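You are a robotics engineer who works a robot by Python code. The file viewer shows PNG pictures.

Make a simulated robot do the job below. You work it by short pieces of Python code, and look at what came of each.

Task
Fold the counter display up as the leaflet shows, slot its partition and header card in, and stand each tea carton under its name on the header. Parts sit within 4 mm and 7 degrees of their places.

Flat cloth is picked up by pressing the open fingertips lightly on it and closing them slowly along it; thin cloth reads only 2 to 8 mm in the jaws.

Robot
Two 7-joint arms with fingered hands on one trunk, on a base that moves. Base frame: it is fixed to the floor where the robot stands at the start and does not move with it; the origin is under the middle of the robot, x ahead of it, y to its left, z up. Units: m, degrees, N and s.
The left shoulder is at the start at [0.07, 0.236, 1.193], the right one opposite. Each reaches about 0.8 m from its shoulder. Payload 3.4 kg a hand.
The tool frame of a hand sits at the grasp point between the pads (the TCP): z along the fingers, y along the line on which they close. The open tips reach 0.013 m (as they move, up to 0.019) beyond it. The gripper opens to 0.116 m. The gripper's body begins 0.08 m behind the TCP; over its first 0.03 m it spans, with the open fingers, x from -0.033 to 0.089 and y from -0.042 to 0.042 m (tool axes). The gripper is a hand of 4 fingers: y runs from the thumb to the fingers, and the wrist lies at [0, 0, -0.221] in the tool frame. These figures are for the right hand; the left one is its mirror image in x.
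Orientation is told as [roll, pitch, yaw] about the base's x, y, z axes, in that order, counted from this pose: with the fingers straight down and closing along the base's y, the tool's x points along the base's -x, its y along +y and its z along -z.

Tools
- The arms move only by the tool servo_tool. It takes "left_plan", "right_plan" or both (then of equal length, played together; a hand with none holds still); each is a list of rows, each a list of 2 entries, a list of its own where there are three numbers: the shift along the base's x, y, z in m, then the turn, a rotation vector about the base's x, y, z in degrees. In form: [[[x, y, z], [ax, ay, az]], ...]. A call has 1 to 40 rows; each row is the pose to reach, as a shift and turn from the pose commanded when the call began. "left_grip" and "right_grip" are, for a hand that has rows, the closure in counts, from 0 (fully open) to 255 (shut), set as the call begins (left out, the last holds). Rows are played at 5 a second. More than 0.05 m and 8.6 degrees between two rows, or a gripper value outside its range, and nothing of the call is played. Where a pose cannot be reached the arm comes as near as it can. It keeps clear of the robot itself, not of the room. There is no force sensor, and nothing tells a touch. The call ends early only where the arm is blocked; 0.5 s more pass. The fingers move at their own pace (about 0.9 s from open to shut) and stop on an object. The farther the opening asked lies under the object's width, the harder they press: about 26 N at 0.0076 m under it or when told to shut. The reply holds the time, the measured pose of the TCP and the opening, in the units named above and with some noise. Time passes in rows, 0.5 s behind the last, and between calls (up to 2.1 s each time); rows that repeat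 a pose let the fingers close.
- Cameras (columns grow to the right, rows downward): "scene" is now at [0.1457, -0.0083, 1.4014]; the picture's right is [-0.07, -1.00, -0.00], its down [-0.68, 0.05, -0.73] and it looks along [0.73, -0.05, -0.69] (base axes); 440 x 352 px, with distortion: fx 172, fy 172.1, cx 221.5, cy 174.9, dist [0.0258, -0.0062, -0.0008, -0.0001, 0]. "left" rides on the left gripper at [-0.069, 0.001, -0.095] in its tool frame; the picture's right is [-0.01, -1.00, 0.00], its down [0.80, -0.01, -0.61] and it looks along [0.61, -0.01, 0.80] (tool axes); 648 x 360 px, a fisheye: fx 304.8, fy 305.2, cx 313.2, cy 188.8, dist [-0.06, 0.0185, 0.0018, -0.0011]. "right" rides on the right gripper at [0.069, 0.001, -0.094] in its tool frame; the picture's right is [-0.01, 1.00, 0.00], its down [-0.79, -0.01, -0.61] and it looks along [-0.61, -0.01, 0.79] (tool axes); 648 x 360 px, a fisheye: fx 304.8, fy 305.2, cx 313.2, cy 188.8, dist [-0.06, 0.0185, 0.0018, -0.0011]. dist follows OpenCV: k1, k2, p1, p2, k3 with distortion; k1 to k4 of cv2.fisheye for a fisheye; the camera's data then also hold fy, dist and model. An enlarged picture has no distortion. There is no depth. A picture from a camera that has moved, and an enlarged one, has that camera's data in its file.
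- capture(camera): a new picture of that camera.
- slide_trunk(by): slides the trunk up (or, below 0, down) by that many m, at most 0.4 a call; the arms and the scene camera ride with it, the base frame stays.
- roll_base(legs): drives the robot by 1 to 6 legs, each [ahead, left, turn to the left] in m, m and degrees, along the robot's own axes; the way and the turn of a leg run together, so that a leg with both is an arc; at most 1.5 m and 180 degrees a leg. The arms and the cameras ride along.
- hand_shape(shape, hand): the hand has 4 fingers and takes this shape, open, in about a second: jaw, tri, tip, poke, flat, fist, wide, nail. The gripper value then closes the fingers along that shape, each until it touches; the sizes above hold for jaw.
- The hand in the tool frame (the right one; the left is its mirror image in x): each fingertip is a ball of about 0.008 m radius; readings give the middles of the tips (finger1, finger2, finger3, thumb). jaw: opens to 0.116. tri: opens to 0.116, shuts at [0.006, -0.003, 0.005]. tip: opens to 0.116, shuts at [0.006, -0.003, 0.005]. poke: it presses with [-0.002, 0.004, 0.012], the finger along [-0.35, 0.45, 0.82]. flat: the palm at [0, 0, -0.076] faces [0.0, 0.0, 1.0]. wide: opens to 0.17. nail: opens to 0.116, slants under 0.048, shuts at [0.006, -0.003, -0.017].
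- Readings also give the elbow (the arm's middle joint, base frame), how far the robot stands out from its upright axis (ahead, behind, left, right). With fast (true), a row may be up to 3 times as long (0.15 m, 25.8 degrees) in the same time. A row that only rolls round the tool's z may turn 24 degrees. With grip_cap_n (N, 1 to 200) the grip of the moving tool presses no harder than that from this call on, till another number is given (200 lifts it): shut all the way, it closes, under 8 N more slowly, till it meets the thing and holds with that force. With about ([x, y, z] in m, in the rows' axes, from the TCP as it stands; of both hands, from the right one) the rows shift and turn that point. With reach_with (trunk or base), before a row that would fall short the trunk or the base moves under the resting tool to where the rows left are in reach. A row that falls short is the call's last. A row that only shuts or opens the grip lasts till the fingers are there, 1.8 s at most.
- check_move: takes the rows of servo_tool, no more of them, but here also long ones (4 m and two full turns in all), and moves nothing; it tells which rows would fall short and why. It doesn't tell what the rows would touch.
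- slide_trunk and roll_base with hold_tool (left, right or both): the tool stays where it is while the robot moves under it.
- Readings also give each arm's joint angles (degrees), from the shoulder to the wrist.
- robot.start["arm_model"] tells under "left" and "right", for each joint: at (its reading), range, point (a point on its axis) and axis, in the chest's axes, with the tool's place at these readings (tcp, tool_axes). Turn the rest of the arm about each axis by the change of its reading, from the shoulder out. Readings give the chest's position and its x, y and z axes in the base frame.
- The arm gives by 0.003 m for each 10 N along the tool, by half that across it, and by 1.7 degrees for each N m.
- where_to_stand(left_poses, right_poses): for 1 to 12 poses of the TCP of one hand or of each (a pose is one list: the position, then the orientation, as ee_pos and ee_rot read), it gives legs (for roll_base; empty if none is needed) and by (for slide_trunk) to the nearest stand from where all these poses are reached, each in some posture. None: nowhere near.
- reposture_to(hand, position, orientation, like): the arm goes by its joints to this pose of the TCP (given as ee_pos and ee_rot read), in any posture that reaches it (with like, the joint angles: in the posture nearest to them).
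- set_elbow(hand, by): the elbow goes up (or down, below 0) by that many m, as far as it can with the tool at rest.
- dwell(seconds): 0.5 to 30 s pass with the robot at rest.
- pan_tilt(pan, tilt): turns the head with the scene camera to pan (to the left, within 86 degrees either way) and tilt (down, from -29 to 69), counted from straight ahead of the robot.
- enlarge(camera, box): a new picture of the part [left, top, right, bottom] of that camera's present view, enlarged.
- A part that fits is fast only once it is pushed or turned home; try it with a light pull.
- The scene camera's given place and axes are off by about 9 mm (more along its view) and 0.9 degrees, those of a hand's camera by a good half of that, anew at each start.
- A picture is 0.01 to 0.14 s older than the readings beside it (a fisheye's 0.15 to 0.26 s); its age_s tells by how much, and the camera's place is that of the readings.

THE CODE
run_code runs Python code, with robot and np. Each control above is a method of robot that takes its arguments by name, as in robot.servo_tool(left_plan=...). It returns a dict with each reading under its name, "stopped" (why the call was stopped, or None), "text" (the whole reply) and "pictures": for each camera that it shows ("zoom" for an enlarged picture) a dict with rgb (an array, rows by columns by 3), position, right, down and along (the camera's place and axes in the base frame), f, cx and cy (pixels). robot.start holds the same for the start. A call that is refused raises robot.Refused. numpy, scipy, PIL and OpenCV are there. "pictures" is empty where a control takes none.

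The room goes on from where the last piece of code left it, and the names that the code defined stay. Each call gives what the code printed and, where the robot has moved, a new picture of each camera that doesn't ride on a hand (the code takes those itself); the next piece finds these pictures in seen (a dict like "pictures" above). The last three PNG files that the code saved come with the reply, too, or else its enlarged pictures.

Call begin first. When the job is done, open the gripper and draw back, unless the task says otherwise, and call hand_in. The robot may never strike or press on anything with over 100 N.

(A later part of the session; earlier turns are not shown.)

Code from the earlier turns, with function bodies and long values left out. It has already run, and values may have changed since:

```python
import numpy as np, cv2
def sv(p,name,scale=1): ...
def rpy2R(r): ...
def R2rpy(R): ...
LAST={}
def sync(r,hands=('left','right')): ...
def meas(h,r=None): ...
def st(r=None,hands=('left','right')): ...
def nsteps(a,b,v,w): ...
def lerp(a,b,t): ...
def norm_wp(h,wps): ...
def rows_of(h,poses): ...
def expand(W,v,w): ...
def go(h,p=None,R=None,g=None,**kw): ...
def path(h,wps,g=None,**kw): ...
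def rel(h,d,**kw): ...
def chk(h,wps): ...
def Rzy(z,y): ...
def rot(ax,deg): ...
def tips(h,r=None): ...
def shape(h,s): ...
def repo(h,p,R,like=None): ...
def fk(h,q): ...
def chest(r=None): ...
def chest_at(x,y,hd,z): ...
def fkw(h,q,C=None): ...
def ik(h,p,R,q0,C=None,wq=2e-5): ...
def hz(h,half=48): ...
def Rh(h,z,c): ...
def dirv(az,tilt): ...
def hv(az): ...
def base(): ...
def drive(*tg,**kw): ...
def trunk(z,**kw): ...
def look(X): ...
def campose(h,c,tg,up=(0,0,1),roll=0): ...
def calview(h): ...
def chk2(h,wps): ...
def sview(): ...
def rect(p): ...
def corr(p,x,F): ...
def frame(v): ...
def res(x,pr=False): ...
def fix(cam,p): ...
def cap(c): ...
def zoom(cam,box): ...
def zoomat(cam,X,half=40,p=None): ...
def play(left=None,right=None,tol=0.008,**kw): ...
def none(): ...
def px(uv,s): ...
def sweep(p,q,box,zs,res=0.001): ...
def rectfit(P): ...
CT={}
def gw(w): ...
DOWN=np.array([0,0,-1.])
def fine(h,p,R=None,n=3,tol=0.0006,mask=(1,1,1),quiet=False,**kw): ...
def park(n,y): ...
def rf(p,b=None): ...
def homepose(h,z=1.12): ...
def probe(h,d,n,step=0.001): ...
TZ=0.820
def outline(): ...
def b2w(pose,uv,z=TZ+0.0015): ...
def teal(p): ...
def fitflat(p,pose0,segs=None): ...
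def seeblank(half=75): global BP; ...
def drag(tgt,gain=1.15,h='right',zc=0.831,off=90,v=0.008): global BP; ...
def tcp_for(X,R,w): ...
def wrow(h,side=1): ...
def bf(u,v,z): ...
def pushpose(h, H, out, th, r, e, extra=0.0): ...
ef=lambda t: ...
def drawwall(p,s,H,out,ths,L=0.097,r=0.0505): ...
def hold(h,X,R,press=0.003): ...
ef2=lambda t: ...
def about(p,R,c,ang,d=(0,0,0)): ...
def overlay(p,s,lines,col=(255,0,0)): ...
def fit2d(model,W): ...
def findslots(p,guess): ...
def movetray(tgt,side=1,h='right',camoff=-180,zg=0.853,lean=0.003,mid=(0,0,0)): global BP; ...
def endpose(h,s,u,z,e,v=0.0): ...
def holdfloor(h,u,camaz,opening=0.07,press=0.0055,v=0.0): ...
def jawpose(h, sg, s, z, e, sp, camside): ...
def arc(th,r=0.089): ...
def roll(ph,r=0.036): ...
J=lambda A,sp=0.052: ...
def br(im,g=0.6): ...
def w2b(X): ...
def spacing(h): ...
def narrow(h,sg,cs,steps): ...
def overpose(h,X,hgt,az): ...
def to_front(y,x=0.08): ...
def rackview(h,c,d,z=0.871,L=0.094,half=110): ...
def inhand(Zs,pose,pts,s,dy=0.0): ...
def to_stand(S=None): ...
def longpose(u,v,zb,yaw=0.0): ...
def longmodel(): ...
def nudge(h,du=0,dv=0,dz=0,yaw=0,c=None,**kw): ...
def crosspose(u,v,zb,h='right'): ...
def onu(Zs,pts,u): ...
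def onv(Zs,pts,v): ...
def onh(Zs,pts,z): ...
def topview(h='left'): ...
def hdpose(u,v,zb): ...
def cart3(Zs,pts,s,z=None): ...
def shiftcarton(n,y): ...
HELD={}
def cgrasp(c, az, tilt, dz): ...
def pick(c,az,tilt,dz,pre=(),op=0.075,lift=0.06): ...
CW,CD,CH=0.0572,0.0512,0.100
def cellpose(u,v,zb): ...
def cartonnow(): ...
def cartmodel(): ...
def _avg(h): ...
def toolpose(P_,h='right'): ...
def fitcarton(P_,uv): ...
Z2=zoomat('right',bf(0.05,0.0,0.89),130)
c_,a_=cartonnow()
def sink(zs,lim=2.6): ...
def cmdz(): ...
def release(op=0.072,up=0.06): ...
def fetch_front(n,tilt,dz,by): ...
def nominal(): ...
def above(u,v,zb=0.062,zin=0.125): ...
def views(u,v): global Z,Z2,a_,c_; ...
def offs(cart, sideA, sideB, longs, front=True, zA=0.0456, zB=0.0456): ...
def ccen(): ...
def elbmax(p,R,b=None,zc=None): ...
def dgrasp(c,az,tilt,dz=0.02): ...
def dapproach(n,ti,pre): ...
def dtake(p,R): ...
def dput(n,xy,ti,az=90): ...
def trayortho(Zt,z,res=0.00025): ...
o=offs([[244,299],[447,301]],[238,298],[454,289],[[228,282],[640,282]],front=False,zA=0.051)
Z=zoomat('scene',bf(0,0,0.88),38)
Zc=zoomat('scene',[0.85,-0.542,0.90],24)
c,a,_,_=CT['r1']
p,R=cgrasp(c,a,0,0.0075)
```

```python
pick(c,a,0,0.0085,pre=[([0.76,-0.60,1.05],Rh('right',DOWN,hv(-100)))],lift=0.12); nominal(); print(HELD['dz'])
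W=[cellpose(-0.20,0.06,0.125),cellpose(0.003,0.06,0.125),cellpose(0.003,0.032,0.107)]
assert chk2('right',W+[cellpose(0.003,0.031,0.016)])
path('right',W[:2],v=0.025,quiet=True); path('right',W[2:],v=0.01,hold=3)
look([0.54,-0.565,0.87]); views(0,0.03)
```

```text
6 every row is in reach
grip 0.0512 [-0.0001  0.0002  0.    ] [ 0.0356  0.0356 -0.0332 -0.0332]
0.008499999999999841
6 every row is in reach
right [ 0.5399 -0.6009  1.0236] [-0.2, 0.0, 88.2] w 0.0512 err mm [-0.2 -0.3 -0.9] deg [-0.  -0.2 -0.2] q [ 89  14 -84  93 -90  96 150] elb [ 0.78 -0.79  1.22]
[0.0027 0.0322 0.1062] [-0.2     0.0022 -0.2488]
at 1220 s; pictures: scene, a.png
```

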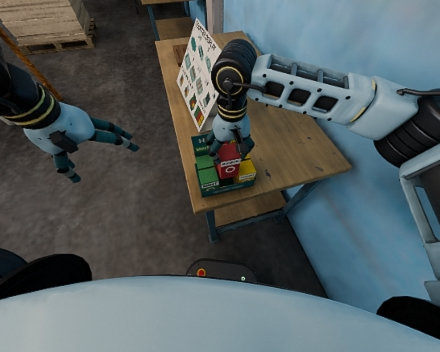

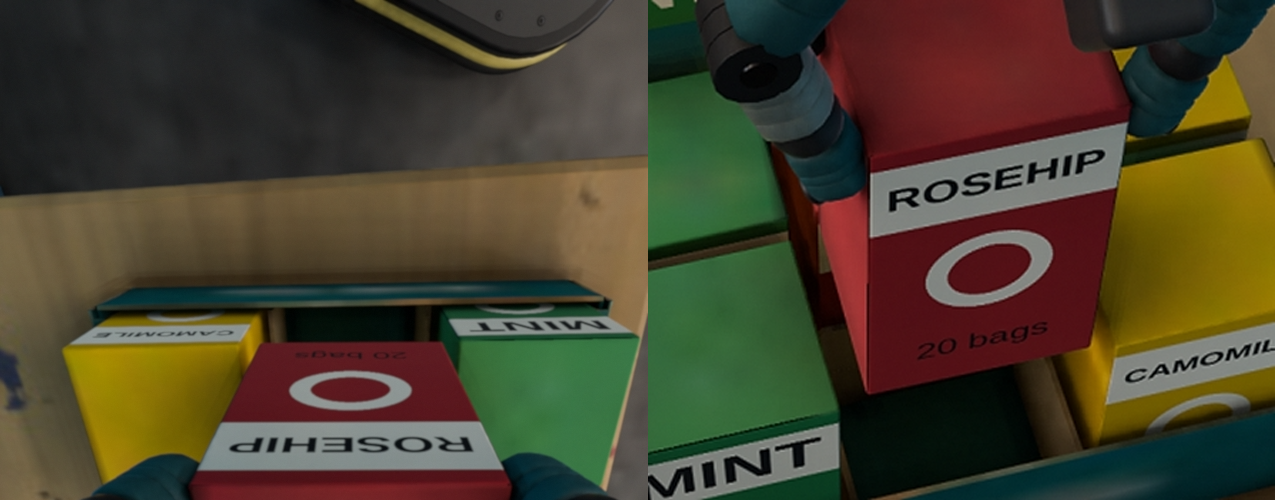

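```python
o=offs([[262,343],[442,342]],[272,310],[427,308],[[105,308],[600,299]],front=False)
A=onh(Z2,[[262,343],[442,342]],c_[2]); N_=onh(Z2,[[240,344],[460,340],[65,347],[638,337]],0.1); print(A,N_)
nudge('right',o[0],o[1]-0.0022,-0.002,o[2]*0.9,c=ccen(),v=0.003,hold=1,quiet=True)
ok=sink([0.095,0.075,0.056]); LAST['r']=robot.dwell(seconds=0.5)
views(0,0.03)
```

```text
du -0.0011 front gap 0.0001 yaw 0.62 cell 0.0615 carton 0.0562
[[-0.0222  0.0587  0.1062]
 [ 0.034   0.0583  0.1062]] [[-0.0302  0.0571  0.1   ]
 [ 0.0406  0.0574  0.1   ]
 [-0.0872  0.0569  0.1   ]
 [ 0.0973  0.0575  0.1   ]]
[-1.9  0.1 -1.1] [0.0033 0.0303 0.0939] | [-1.8  0.1 -1.1] [0.0032 0.0303 0.0739] | [-0.4  1.9 -0.2] [0.0018 0.0285 0.0558] | 
[0.002  0.0286 0.0557] [-0.1983  0.3011  0.3518]
at 1225 s; pictures: scene, a.png
```

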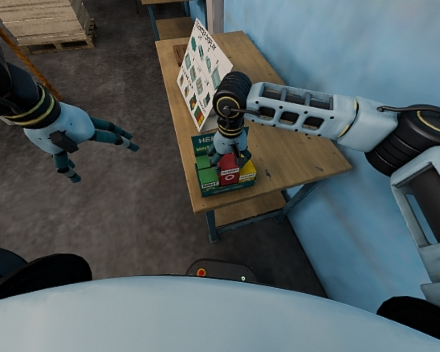

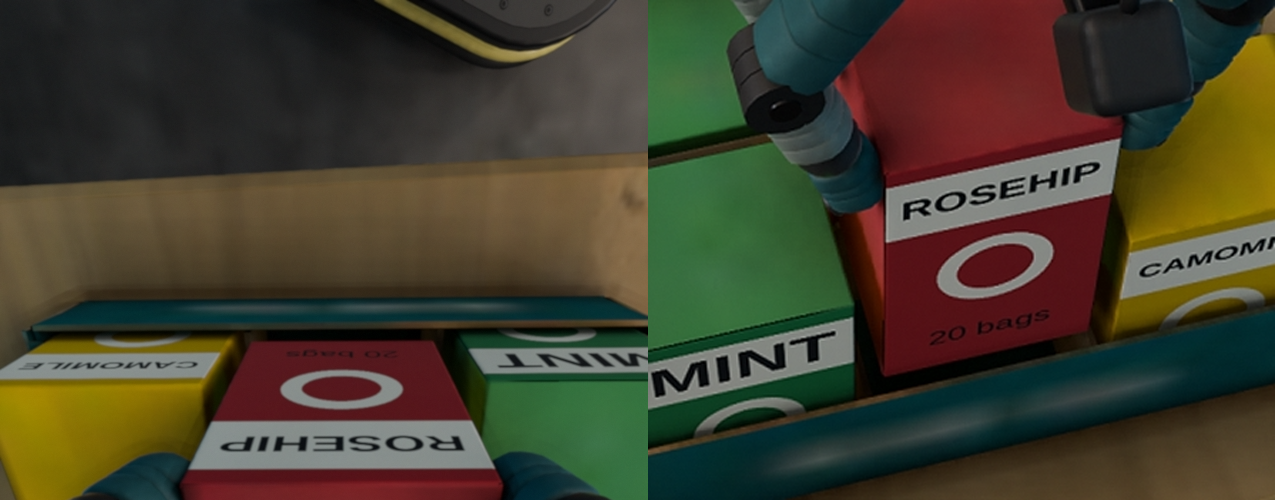

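```python
o=offs([[250,341],[433,341]],[246,334],[440,332],[[40,329],[640,324]],front=False)
nudge('right',np.clip(o[0],-0.002,0.002),np.clip(o[1]-0.0018,-0.002,0.003),-0.001,v=0.003,quiet=True,hold=1)
ok=sink([0.048,0.042,0.035,0.026,0.019]); print(w2b(tips('right')))
assert cartonnow()[0][2]<0.024
go('right',g=gw(0.0565),hold=4,quiet=True); go('right',g=gw(0.063),hold=3,quiet=True)
nudge('right',0,0.008,0.02,v=0.008,quiet=True); nudge('right',0,0.05,0.08,v=0.02,quiet=True)
go('right',[0.70,-0.62,1.08],Rh('right',dirv(100,15),hv(20)),quiet=True,g=0)
W=[overpose('right',[0.545,-0.575],0.36,100)]; assert chk2('right',W); path('right',W,hold=3,quiet=True)
Zt=zoomat('right',bf(0,0,0.89),122); sv(br(trayortho(Zt,0.1),0.8),'a.png')
```

```text
du 0.0004 front gap 0.0021 yaw 0.43 cell 0.063 carton 0.0569
[0.2 1.2 0.8] [0.0018 0.0295 0.0488] | [ 0.   0.1 -1.2] [0.0019 0.0306 0.0408] | [-0.2  0.8 -1.5] [0.002  0.0299 0.0335] | [-0.3  0.1  1.7] [0.0022 0.0306 0.0277] | [-1.   0.2 -0.5] [0.0028 0.0305 0.0185] | 
[[ 0.0369  0.0505  0.1093]
 [ 0.0365  0.0123  0.1098]
 [-0.032   0.0123  0.11  ]
 [-0.0319  0.0508  0.11  ]]
2 every row is in reach
at 1242 s; pictures: scene, a.png
```

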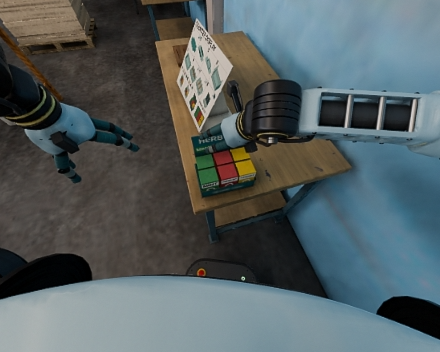

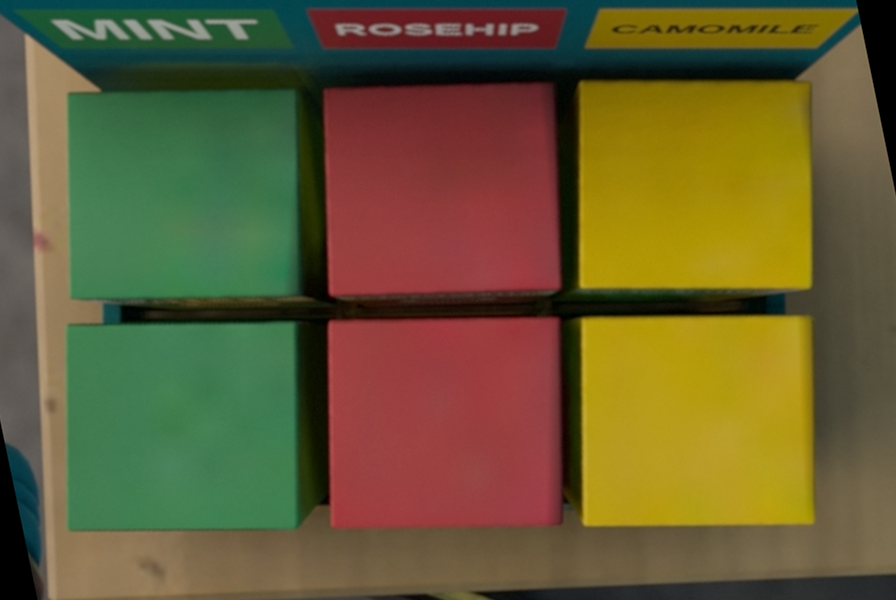

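```python
import inspect
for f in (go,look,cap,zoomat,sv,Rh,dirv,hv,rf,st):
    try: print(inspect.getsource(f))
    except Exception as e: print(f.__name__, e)
print(st())
```

```text
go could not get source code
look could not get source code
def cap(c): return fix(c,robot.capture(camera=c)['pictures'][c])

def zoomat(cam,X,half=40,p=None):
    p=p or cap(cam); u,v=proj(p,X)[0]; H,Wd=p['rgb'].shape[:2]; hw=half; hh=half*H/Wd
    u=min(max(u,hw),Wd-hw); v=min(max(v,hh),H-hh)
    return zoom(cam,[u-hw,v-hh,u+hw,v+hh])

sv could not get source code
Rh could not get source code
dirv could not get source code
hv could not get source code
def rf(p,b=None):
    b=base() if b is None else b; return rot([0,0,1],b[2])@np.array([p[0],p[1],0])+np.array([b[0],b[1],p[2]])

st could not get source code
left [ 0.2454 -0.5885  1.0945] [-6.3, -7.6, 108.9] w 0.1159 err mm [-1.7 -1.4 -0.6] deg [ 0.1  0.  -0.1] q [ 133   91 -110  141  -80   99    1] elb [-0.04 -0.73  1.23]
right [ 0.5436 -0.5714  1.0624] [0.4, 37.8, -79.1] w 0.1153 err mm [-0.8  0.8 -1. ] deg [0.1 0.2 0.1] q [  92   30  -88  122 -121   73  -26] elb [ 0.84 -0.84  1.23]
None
at 1242 s; pictures: none, as the robot has not moved
```

```python
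p=cap('right'); sv(p['rgb'],'top_last.png',2)
r=go('right',[0.56,-0.63,1.11],Rh('right',dirv(100,37),hv(100)))
st()
```

```text
right [ 0.5589 -0.6305  1.1095] [0.0, 37.1, -79.9] w 0.1153 err mm [-1.1 -0.5 -0.5] deg [0.1 0.  0.1] q [  99   38  -83  134 -110   78  -23] elb [ 0.87 -0.87  1.25]
left [ 0.2454 -0.5885  1.0945] [-6.3, -7.6, 108.9] w 0.1159 err mm [-1.7 -1.4 -0.6] deg [ 0.1  0.  -0.1] q [ 133   91 -109  141  -80   99    1] elb [-0.04 -0.73  1.22]
right [ 0.5589 -0.6305  1.1095] [0.0, 37.1, -79.9] w 0.1153 err mm [-1.1 -0.5 -0.5] deg [0.1 0.  0.1] q [  99   38  -83  134 -110   78  -23] elb [ 0.87 -0.87  1.25]
at 1245 s; pictures: scene, top_last.png
```

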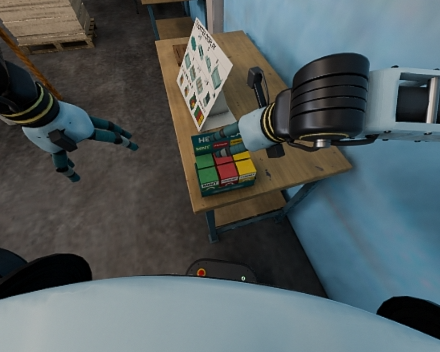

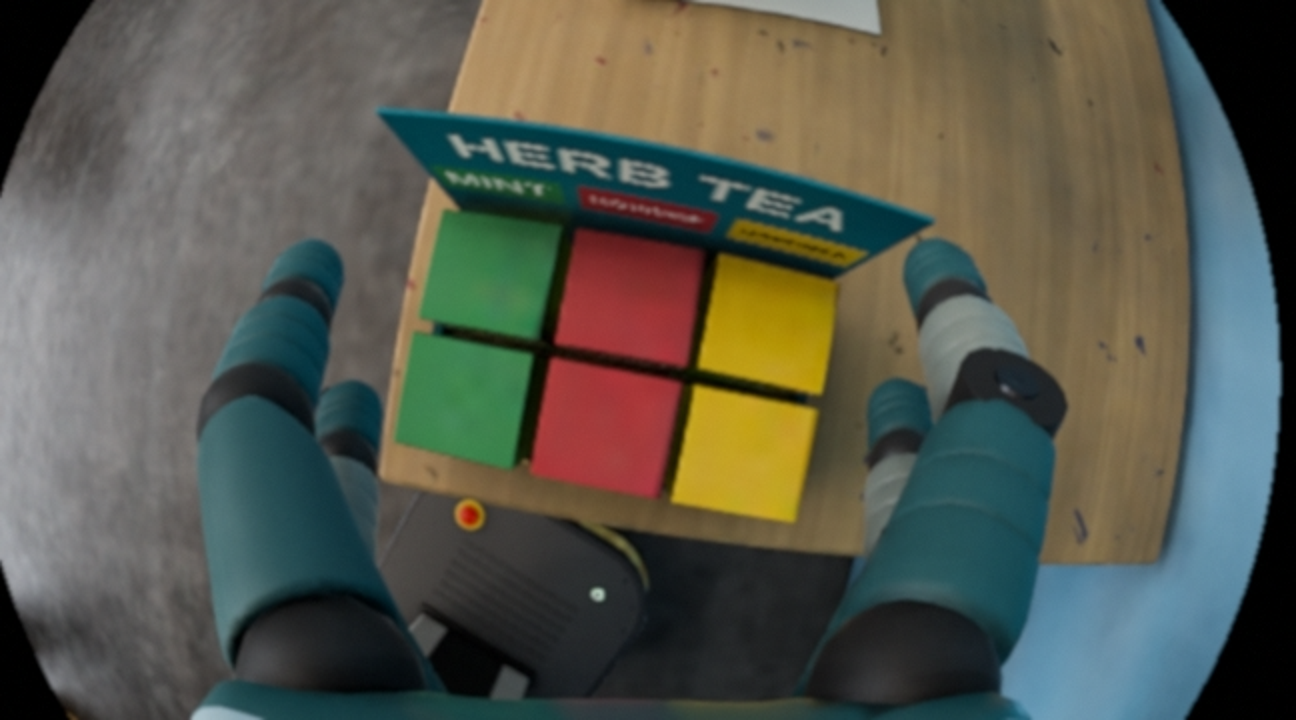

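```python
r=go('right',[0.72,-0.66,1.12],Rh('right',dirv(100,25),hv(70)))
st()
z=zoomat('scene',np.array([0.541,-0.567,0.90]),55)
sv(z['rgb'],'front_last.png',1)
```

```text
right [ 0.7195 -0.6613  1.1209] [-14.3, 20.9, -115.3] w 0.1153 err mm [-0.5 -1.3  0.9] deg [ 0.1  0.2 -0.1] q [100  65 -78 128 -87  82 -25] elb [ 0.91 -0.99  1.24]
left [ 0.2461 -0.5887  1.0948] [-6.3, -7.6, 108.9] w 0.1159 err mm [-1.  -1.6 -0.3] deg [ 0.1  0.  -0.1] q [ 133   91 -109  141  -79  100    1] elb [-0.04 -0.73  1.22]
right [ 0.7195 -0.6613  1.1209] [-14.3, 20.9, -115.3] w 0.1153 err mm [-0.5 -1.3  0.9] deg [ 0.1  0.2 -0.1] q [100  65 -78 128 -87  82 -25] elb [ 0.91 -0.99  1.24]
at 1246 s; pictures: scene, front_last.png
```

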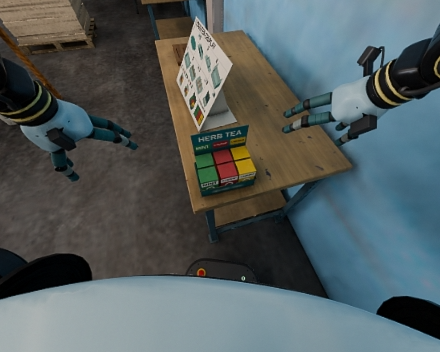

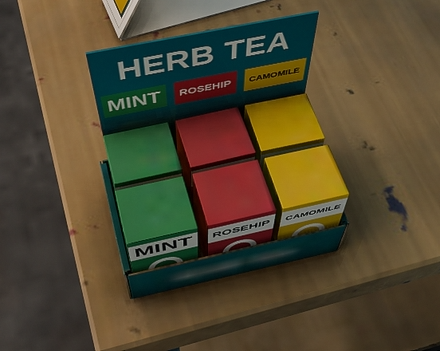

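```python
a=zoomat('scene',np.array([0.541,-0.567,0.90]),45)
robot.dwell(seconds=5)
b=zoomat('scene',np.array([0.541,-0.567,0.90]),45)
sv(np.hstack([a['rgb'],b['rgb']]),'hold.png',2)
```

```text
at 1251 s; pictures: scene, hold.png
```

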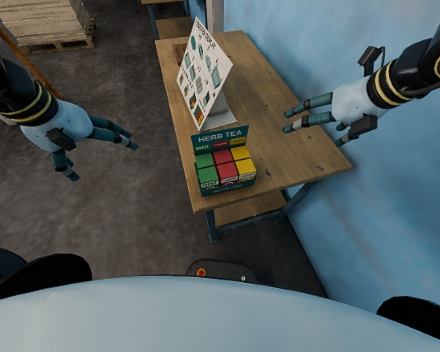

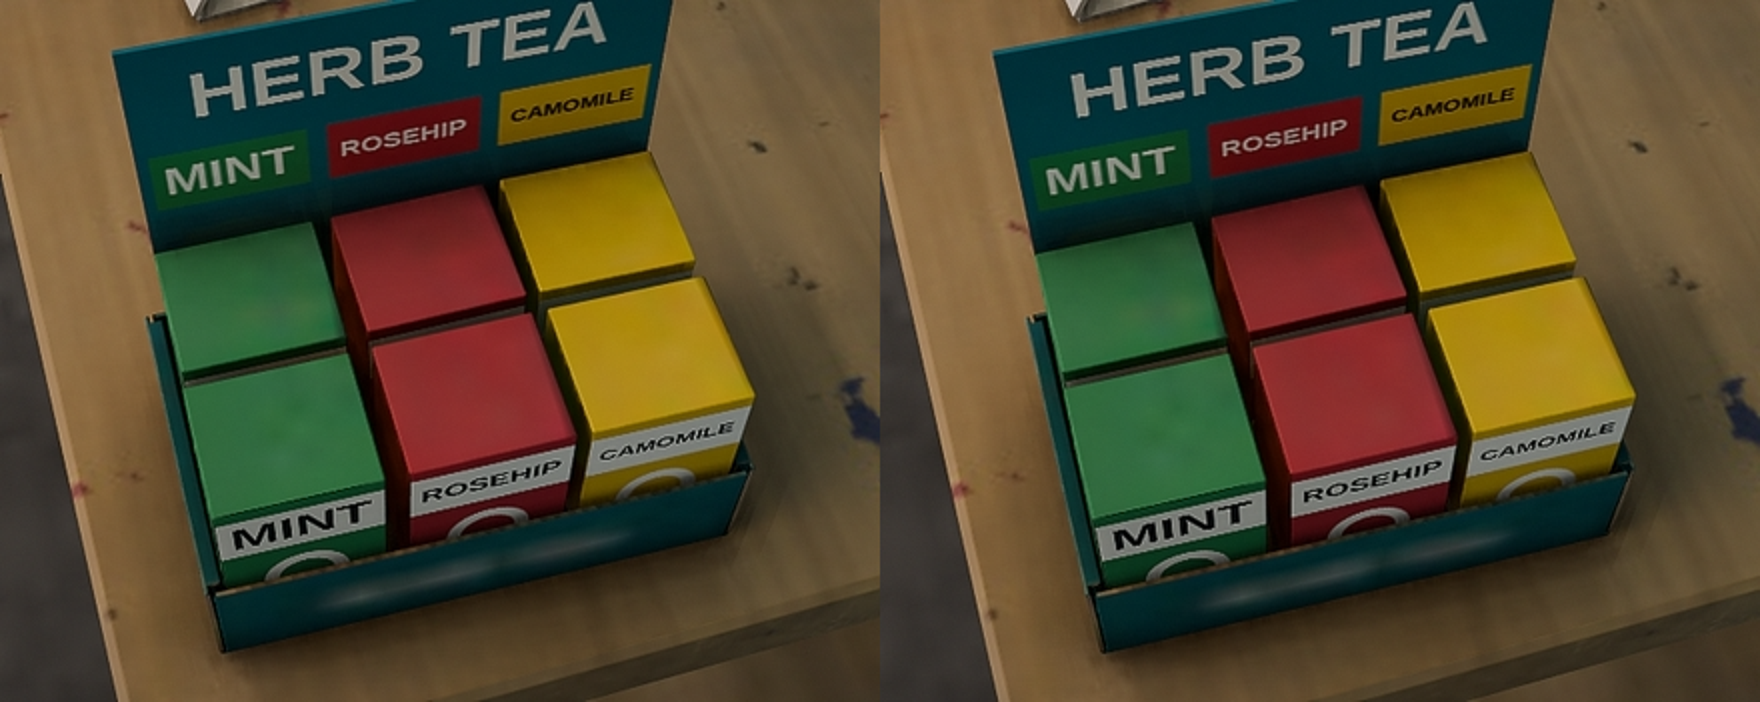

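Request:
hand_in()

```text
Handed in.
```

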